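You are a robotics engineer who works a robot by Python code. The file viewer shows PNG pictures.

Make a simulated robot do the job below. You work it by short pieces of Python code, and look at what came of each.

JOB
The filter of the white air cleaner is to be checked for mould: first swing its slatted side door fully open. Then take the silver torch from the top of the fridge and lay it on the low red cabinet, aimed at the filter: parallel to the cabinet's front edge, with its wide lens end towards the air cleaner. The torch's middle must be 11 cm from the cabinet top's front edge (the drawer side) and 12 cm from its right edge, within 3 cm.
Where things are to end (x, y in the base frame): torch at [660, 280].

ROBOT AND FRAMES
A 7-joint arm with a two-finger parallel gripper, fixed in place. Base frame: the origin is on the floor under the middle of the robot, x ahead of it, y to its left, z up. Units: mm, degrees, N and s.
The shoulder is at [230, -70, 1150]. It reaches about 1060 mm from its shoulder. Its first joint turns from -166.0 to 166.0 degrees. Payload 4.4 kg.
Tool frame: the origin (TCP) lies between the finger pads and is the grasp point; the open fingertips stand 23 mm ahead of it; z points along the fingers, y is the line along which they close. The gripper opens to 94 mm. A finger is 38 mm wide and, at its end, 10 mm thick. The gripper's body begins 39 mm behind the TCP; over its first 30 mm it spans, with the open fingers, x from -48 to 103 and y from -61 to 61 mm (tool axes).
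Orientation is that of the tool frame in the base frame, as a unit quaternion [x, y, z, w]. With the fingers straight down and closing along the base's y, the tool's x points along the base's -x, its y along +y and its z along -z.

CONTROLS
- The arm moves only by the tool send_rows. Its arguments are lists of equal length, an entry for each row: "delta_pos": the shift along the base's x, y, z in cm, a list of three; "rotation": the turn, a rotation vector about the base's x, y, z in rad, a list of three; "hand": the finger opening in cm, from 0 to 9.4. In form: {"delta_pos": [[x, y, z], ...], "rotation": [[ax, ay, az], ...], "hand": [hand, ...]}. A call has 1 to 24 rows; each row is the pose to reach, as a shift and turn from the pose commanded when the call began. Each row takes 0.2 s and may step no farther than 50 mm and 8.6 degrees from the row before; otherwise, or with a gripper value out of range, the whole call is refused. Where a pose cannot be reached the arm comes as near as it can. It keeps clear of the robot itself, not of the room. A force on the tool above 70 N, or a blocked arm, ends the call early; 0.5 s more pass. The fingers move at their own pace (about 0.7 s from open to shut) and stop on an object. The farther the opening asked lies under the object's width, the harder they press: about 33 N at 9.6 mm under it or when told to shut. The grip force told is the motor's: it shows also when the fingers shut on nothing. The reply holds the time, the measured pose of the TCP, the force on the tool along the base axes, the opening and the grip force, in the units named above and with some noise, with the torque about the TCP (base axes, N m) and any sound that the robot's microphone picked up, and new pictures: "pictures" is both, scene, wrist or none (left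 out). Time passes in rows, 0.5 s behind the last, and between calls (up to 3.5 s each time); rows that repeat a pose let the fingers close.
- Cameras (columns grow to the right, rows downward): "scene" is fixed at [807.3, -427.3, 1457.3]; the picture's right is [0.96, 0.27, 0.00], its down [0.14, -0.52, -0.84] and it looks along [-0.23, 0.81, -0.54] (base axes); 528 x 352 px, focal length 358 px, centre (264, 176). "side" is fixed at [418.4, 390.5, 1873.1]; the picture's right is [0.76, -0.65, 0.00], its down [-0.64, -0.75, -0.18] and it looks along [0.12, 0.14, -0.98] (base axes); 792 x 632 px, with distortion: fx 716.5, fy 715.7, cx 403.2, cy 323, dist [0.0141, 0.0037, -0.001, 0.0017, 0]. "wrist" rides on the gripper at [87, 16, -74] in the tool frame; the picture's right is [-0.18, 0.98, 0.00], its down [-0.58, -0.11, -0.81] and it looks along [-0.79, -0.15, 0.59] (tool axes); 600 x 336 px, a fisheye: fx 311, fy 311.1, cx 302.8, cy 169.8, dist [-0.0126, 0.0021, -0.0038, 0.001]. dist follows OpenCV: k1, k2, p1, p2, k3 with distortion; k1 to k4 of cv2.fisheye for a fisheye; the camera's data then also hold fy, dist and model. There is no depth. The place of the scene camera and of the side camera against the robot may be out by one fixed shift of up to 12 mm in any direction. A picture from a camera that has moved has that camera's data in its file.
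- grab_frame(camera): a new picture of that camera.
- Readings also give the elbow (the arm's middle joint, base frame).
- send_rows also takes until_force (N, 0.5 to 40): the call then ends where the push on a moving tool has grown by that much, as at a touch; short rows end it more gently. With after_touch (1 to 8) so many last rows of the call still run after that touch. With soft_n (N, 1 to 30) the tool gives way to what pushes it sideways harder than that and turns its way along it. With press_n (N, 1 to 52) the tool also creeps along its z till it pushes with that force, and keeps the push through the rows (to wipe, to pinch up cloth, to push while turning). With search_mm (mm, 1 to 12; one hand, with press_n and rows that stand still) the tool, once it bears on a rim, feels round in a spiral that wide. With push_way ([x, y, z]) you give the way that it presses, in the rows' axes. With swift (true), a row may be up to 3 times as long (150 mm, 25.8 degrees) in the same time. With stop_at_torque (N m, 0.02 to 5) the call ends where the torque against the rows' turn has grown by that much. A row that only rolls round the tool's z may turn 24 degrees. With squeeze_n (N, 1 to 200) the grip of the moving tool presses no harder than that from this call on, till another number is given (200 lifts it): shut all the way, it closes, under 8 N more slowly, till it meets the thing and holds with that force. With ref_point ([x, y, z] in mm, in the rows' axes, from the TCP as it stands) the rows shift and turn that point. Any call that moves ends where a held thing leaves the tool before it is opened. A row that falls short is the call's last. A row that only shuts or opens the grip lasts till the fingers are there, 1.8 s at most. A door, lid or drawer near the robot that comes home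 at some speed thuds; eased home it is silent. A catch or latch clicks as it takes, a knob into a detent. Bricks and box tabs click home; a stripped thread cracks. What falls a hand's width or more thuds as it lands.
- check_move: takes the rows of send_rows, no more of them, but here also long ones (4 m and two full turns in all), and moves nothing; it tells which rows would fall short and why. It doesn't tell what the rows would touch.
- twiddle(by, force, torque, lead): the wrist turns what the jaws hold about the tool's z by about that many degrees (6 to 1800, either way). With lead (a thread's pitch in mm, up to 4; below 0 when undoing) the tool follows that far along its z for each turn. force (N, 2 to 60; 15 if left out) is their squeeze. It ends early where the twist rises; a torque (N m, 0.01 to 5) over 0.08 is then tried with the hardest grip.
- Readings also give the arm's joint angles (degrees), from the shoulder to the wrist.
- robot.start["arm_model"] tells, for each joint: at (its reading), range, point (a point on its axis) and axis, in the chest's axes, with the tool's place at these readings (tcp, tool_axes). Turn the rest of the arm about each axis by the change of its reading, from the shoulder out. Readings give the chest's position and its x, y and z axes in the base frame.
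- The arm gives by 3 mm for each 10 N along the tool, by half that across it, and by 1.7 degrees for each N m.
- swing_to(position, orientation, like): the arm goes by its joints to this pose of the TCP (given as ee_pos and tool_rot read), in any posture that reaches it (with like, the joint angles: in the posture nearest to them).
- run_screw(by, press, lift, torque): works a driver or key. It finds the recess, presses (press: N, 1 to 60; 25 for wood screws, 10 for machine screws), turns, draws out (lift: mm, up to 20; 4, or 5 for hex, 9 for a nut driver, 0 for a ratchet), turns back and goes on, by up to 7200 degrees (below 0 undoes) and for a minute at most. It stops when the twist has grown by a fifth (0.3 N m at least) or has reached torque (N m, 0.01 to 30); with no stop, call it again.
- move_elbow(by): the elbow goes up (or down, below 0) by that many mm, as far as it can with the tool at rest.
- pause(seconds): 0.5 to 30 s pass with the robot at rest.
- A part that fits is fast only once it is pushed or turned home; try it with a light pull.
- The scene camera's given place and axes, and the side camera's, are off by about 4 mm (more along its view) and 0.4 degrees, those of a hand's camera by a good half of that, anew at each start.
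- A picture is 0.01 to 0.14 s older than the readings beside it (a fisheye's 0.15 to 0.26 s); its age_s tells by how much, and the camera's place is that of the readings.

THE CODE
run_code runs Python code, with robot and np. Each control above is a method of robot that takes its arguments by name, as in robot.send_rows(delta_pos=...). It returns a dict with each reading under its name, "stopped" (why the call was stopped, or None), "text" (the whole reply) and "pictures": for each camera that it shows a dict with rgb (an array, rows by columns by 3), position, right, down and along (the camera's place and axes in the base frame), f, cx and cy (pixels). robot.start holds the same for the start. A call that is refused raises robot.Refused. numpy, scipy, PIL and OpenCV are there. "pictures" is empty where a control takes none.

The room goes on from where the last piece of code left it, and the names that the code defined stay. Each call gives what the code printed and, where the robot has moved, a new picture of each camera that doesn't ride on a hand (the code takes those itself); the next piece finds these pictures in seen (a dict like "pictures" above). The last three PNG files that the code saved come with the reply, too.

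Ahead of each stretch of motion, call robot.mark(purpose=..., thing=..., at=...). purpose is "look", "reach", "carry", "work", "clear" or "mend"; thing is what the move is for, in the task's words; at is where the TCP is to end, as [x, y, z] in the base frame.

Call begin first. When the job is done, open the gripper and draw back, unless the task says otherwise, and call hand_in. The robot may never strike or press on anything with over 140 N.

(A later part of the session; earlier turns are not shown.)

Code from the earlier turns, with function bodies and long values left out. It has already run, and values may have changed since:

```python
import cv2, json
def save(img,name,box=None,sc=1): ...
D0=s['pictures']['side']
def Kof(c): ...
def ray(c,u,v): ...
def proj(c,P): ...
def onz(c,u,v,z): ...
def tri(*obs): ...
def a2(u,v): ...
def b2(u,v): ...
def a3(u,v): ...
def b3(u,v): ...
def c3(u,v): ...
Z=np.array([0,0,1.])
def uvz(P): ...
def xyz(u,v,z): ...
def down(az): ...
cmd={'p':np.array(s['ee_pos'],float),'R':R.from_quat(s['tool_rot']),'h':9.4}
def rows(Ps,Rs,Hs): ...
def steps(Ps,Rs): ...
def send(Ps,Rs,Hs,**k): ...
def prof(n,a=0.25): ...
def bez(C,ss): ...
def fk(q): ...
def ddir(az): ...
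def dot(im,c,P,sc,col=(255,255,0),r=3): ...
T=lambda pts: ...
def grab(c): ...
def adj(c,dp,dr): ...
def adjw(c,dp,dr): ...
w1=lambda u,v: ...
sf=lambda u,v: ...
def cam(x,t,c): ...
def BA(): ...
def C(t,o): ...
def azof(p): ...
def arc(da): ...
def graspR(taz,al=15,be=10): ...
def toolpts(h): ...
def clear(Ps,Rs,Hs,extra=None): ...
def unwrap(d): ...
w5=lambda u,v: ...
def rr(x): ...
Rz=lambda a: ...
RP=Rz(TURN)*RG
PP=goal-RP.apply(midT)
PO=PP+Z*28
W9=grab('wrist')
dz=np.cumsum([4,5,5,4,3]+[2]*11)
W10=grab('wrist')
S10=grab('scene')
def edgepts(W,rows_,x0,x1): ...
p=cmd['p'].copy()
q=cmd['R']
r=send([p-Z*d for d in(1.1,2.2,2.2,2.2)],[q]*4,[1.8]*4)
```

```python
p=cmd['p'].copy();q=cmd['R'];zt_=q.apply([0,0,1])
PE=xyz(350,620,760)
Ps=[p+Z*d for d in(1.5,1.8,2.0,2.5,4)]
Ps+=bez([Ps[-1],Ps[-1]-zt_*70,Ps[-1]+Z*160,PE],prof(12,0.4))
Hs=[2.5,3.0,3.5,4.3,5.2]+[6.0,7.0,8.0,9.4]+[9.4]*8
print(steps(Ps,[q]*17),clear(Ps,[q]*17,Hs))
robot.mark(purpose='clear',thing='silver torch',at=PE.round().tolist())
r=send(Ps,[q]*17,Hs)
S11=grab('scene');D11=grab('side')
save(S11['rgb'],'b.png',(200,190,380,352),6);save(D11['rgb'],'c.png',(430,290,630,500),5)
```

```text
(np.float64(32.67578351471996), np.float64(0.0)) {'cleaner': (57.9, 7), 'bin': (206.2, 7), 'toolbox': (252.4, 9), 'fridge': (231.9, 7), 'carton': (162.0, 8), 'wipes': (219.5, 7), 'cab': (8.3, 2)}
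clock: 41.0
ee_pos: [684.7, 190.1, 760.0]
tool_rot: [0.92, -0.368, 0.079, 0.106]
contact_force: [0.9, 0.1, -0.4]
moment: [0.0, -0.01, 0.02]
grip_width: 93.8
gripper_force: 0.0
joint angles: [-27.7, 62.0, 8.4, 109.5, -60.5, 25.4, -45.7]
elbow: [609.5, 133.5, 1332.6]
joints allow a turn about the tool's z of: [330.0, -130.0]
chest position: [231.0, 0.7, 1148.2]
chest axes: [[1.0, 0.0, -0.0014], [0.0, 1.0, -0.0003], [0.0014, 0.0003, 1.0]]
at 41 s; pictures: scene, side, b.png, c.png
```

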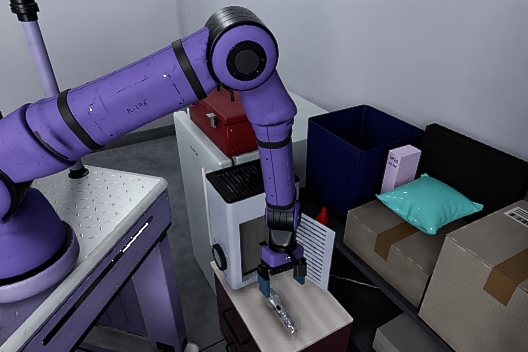

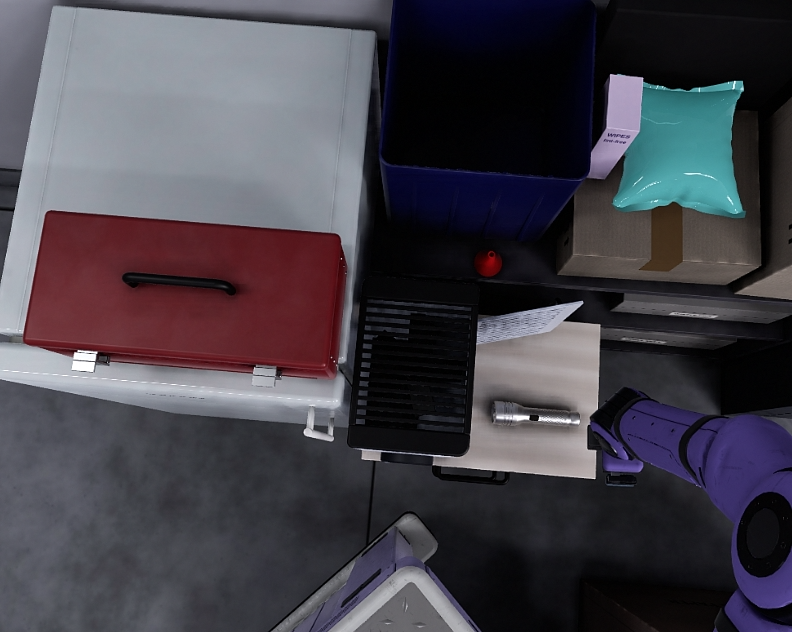

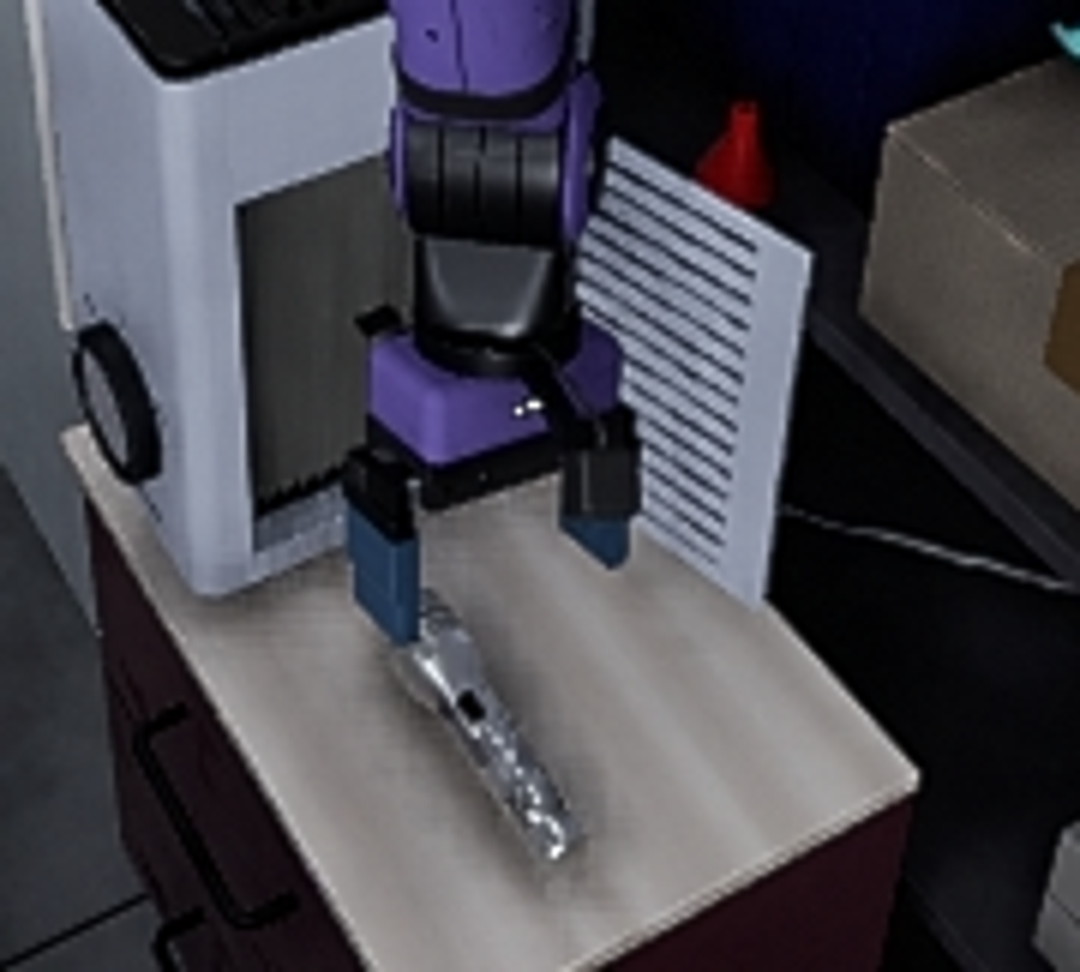

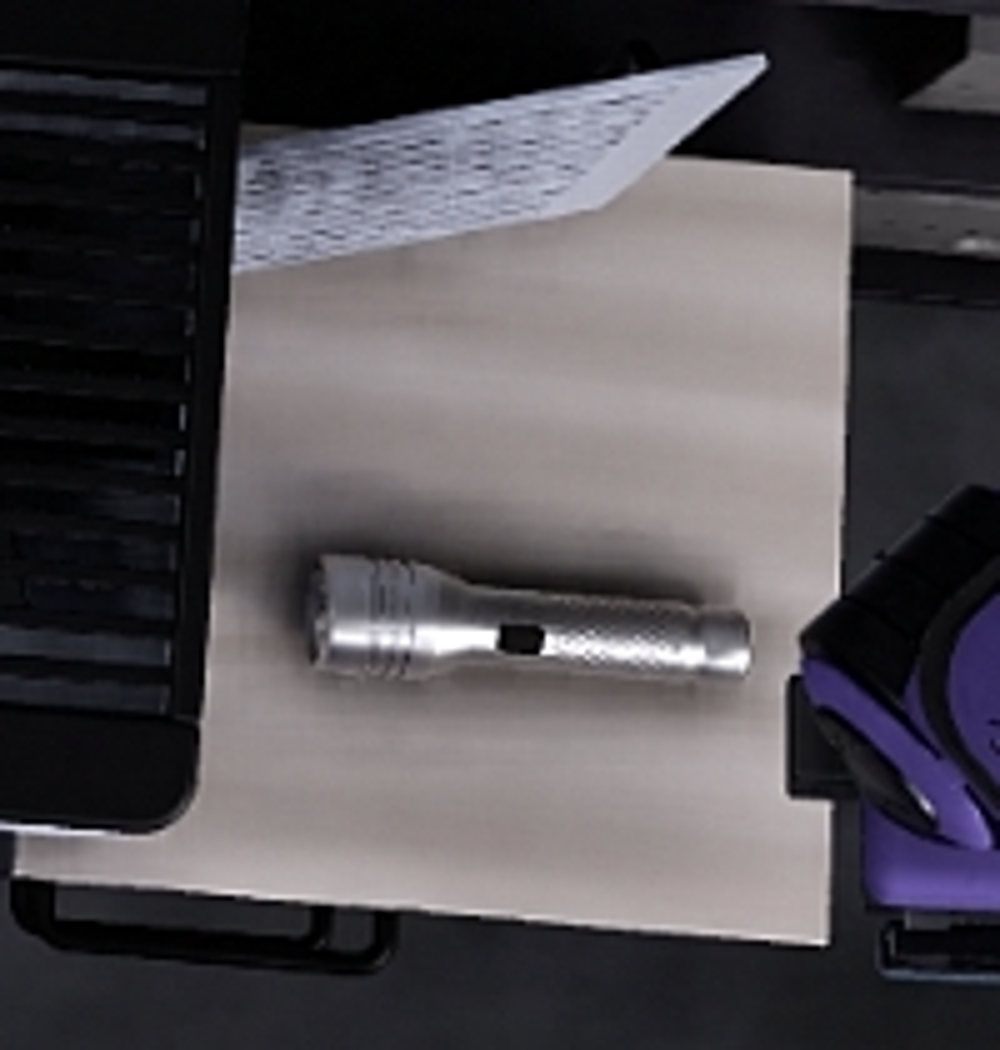

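```python
e=lambda u,v:C('d',(D11,430+u/5-.5,290+v/5-.5))
zc=483
FL=onz(*C('d',b2(127,797)),zc);FR=onz(*e(829,945),zc);eu=(FR-FL)/np.linalg.norm(FR-FL);ev=np.cross(Z,eu)
le=onz(*e(320,612),zc+23);tl=onz(*e(744,644),zc+15);m=(le+tl)/2
print('middle',m.round(1),'from front',((m-FR)@ev).round(1),'from right',(-(m-FR)@eu).round(1),'angle to edge',np.degrees(np.arctan2((tl-le)@ev,(tl-le)@eu)).round(1))
d1=onz(*e(764,58),769);d2=onz(*e(245,152),769);print('door',np.degrees(np.arctan2(*(d1-d2)[[1,0]]))%360-225)
D12=grab('side')
save(np.abs(D12['rgb'].astype(int)-D0['rgb']).clip(0,63)*4,'a.png',None,1.5)
print(np.abs(D12['rgb'].astype(int)-D11['rgb'])[395:435,485:585].mean())
```

```text
middle [666.3 287.2 502. ] from front 108.8 from right 120.9 angle to edge 0.6
door 105.22466712156955
0.7955833333333333
at 41 s; pictures: a.png
```

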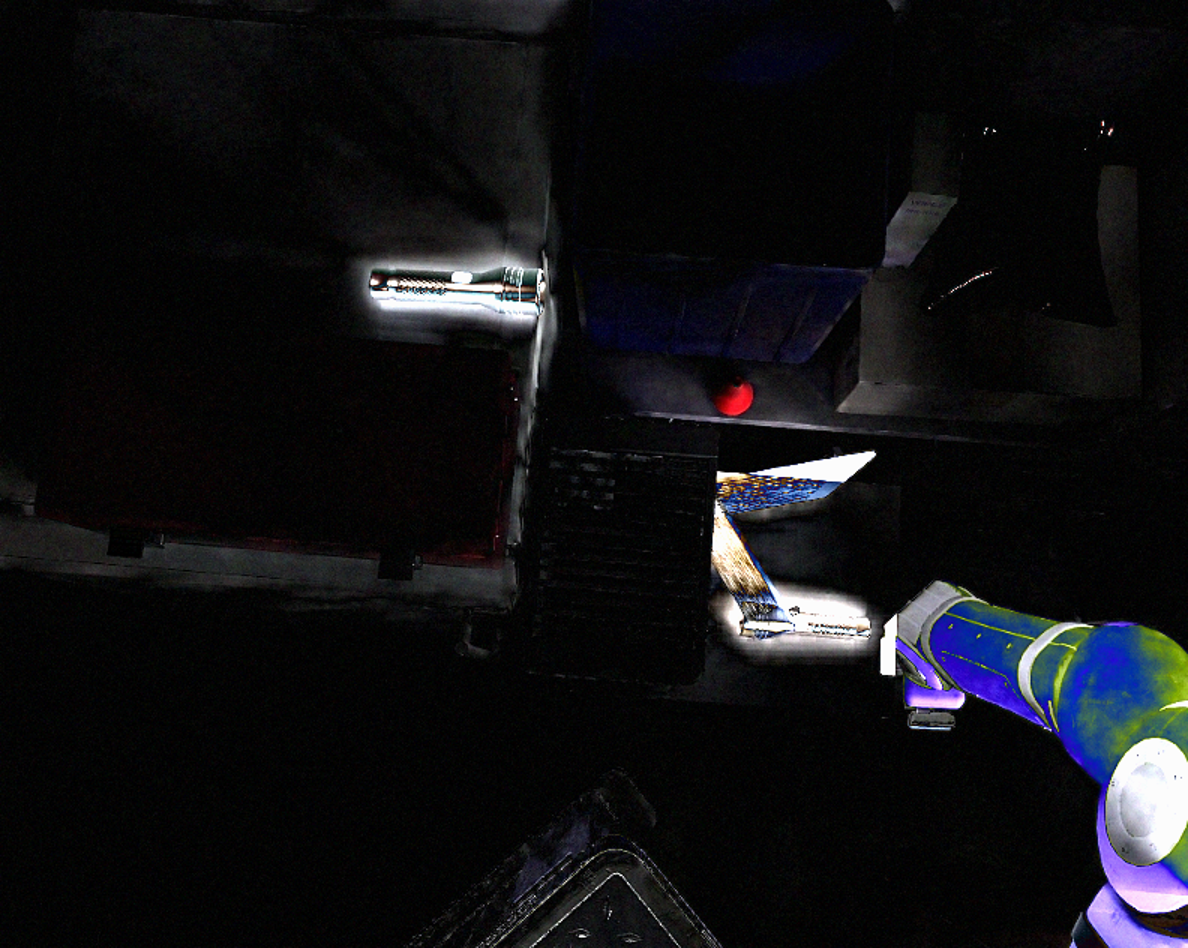

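Request:
hand_in()

```text
Handed in.
```

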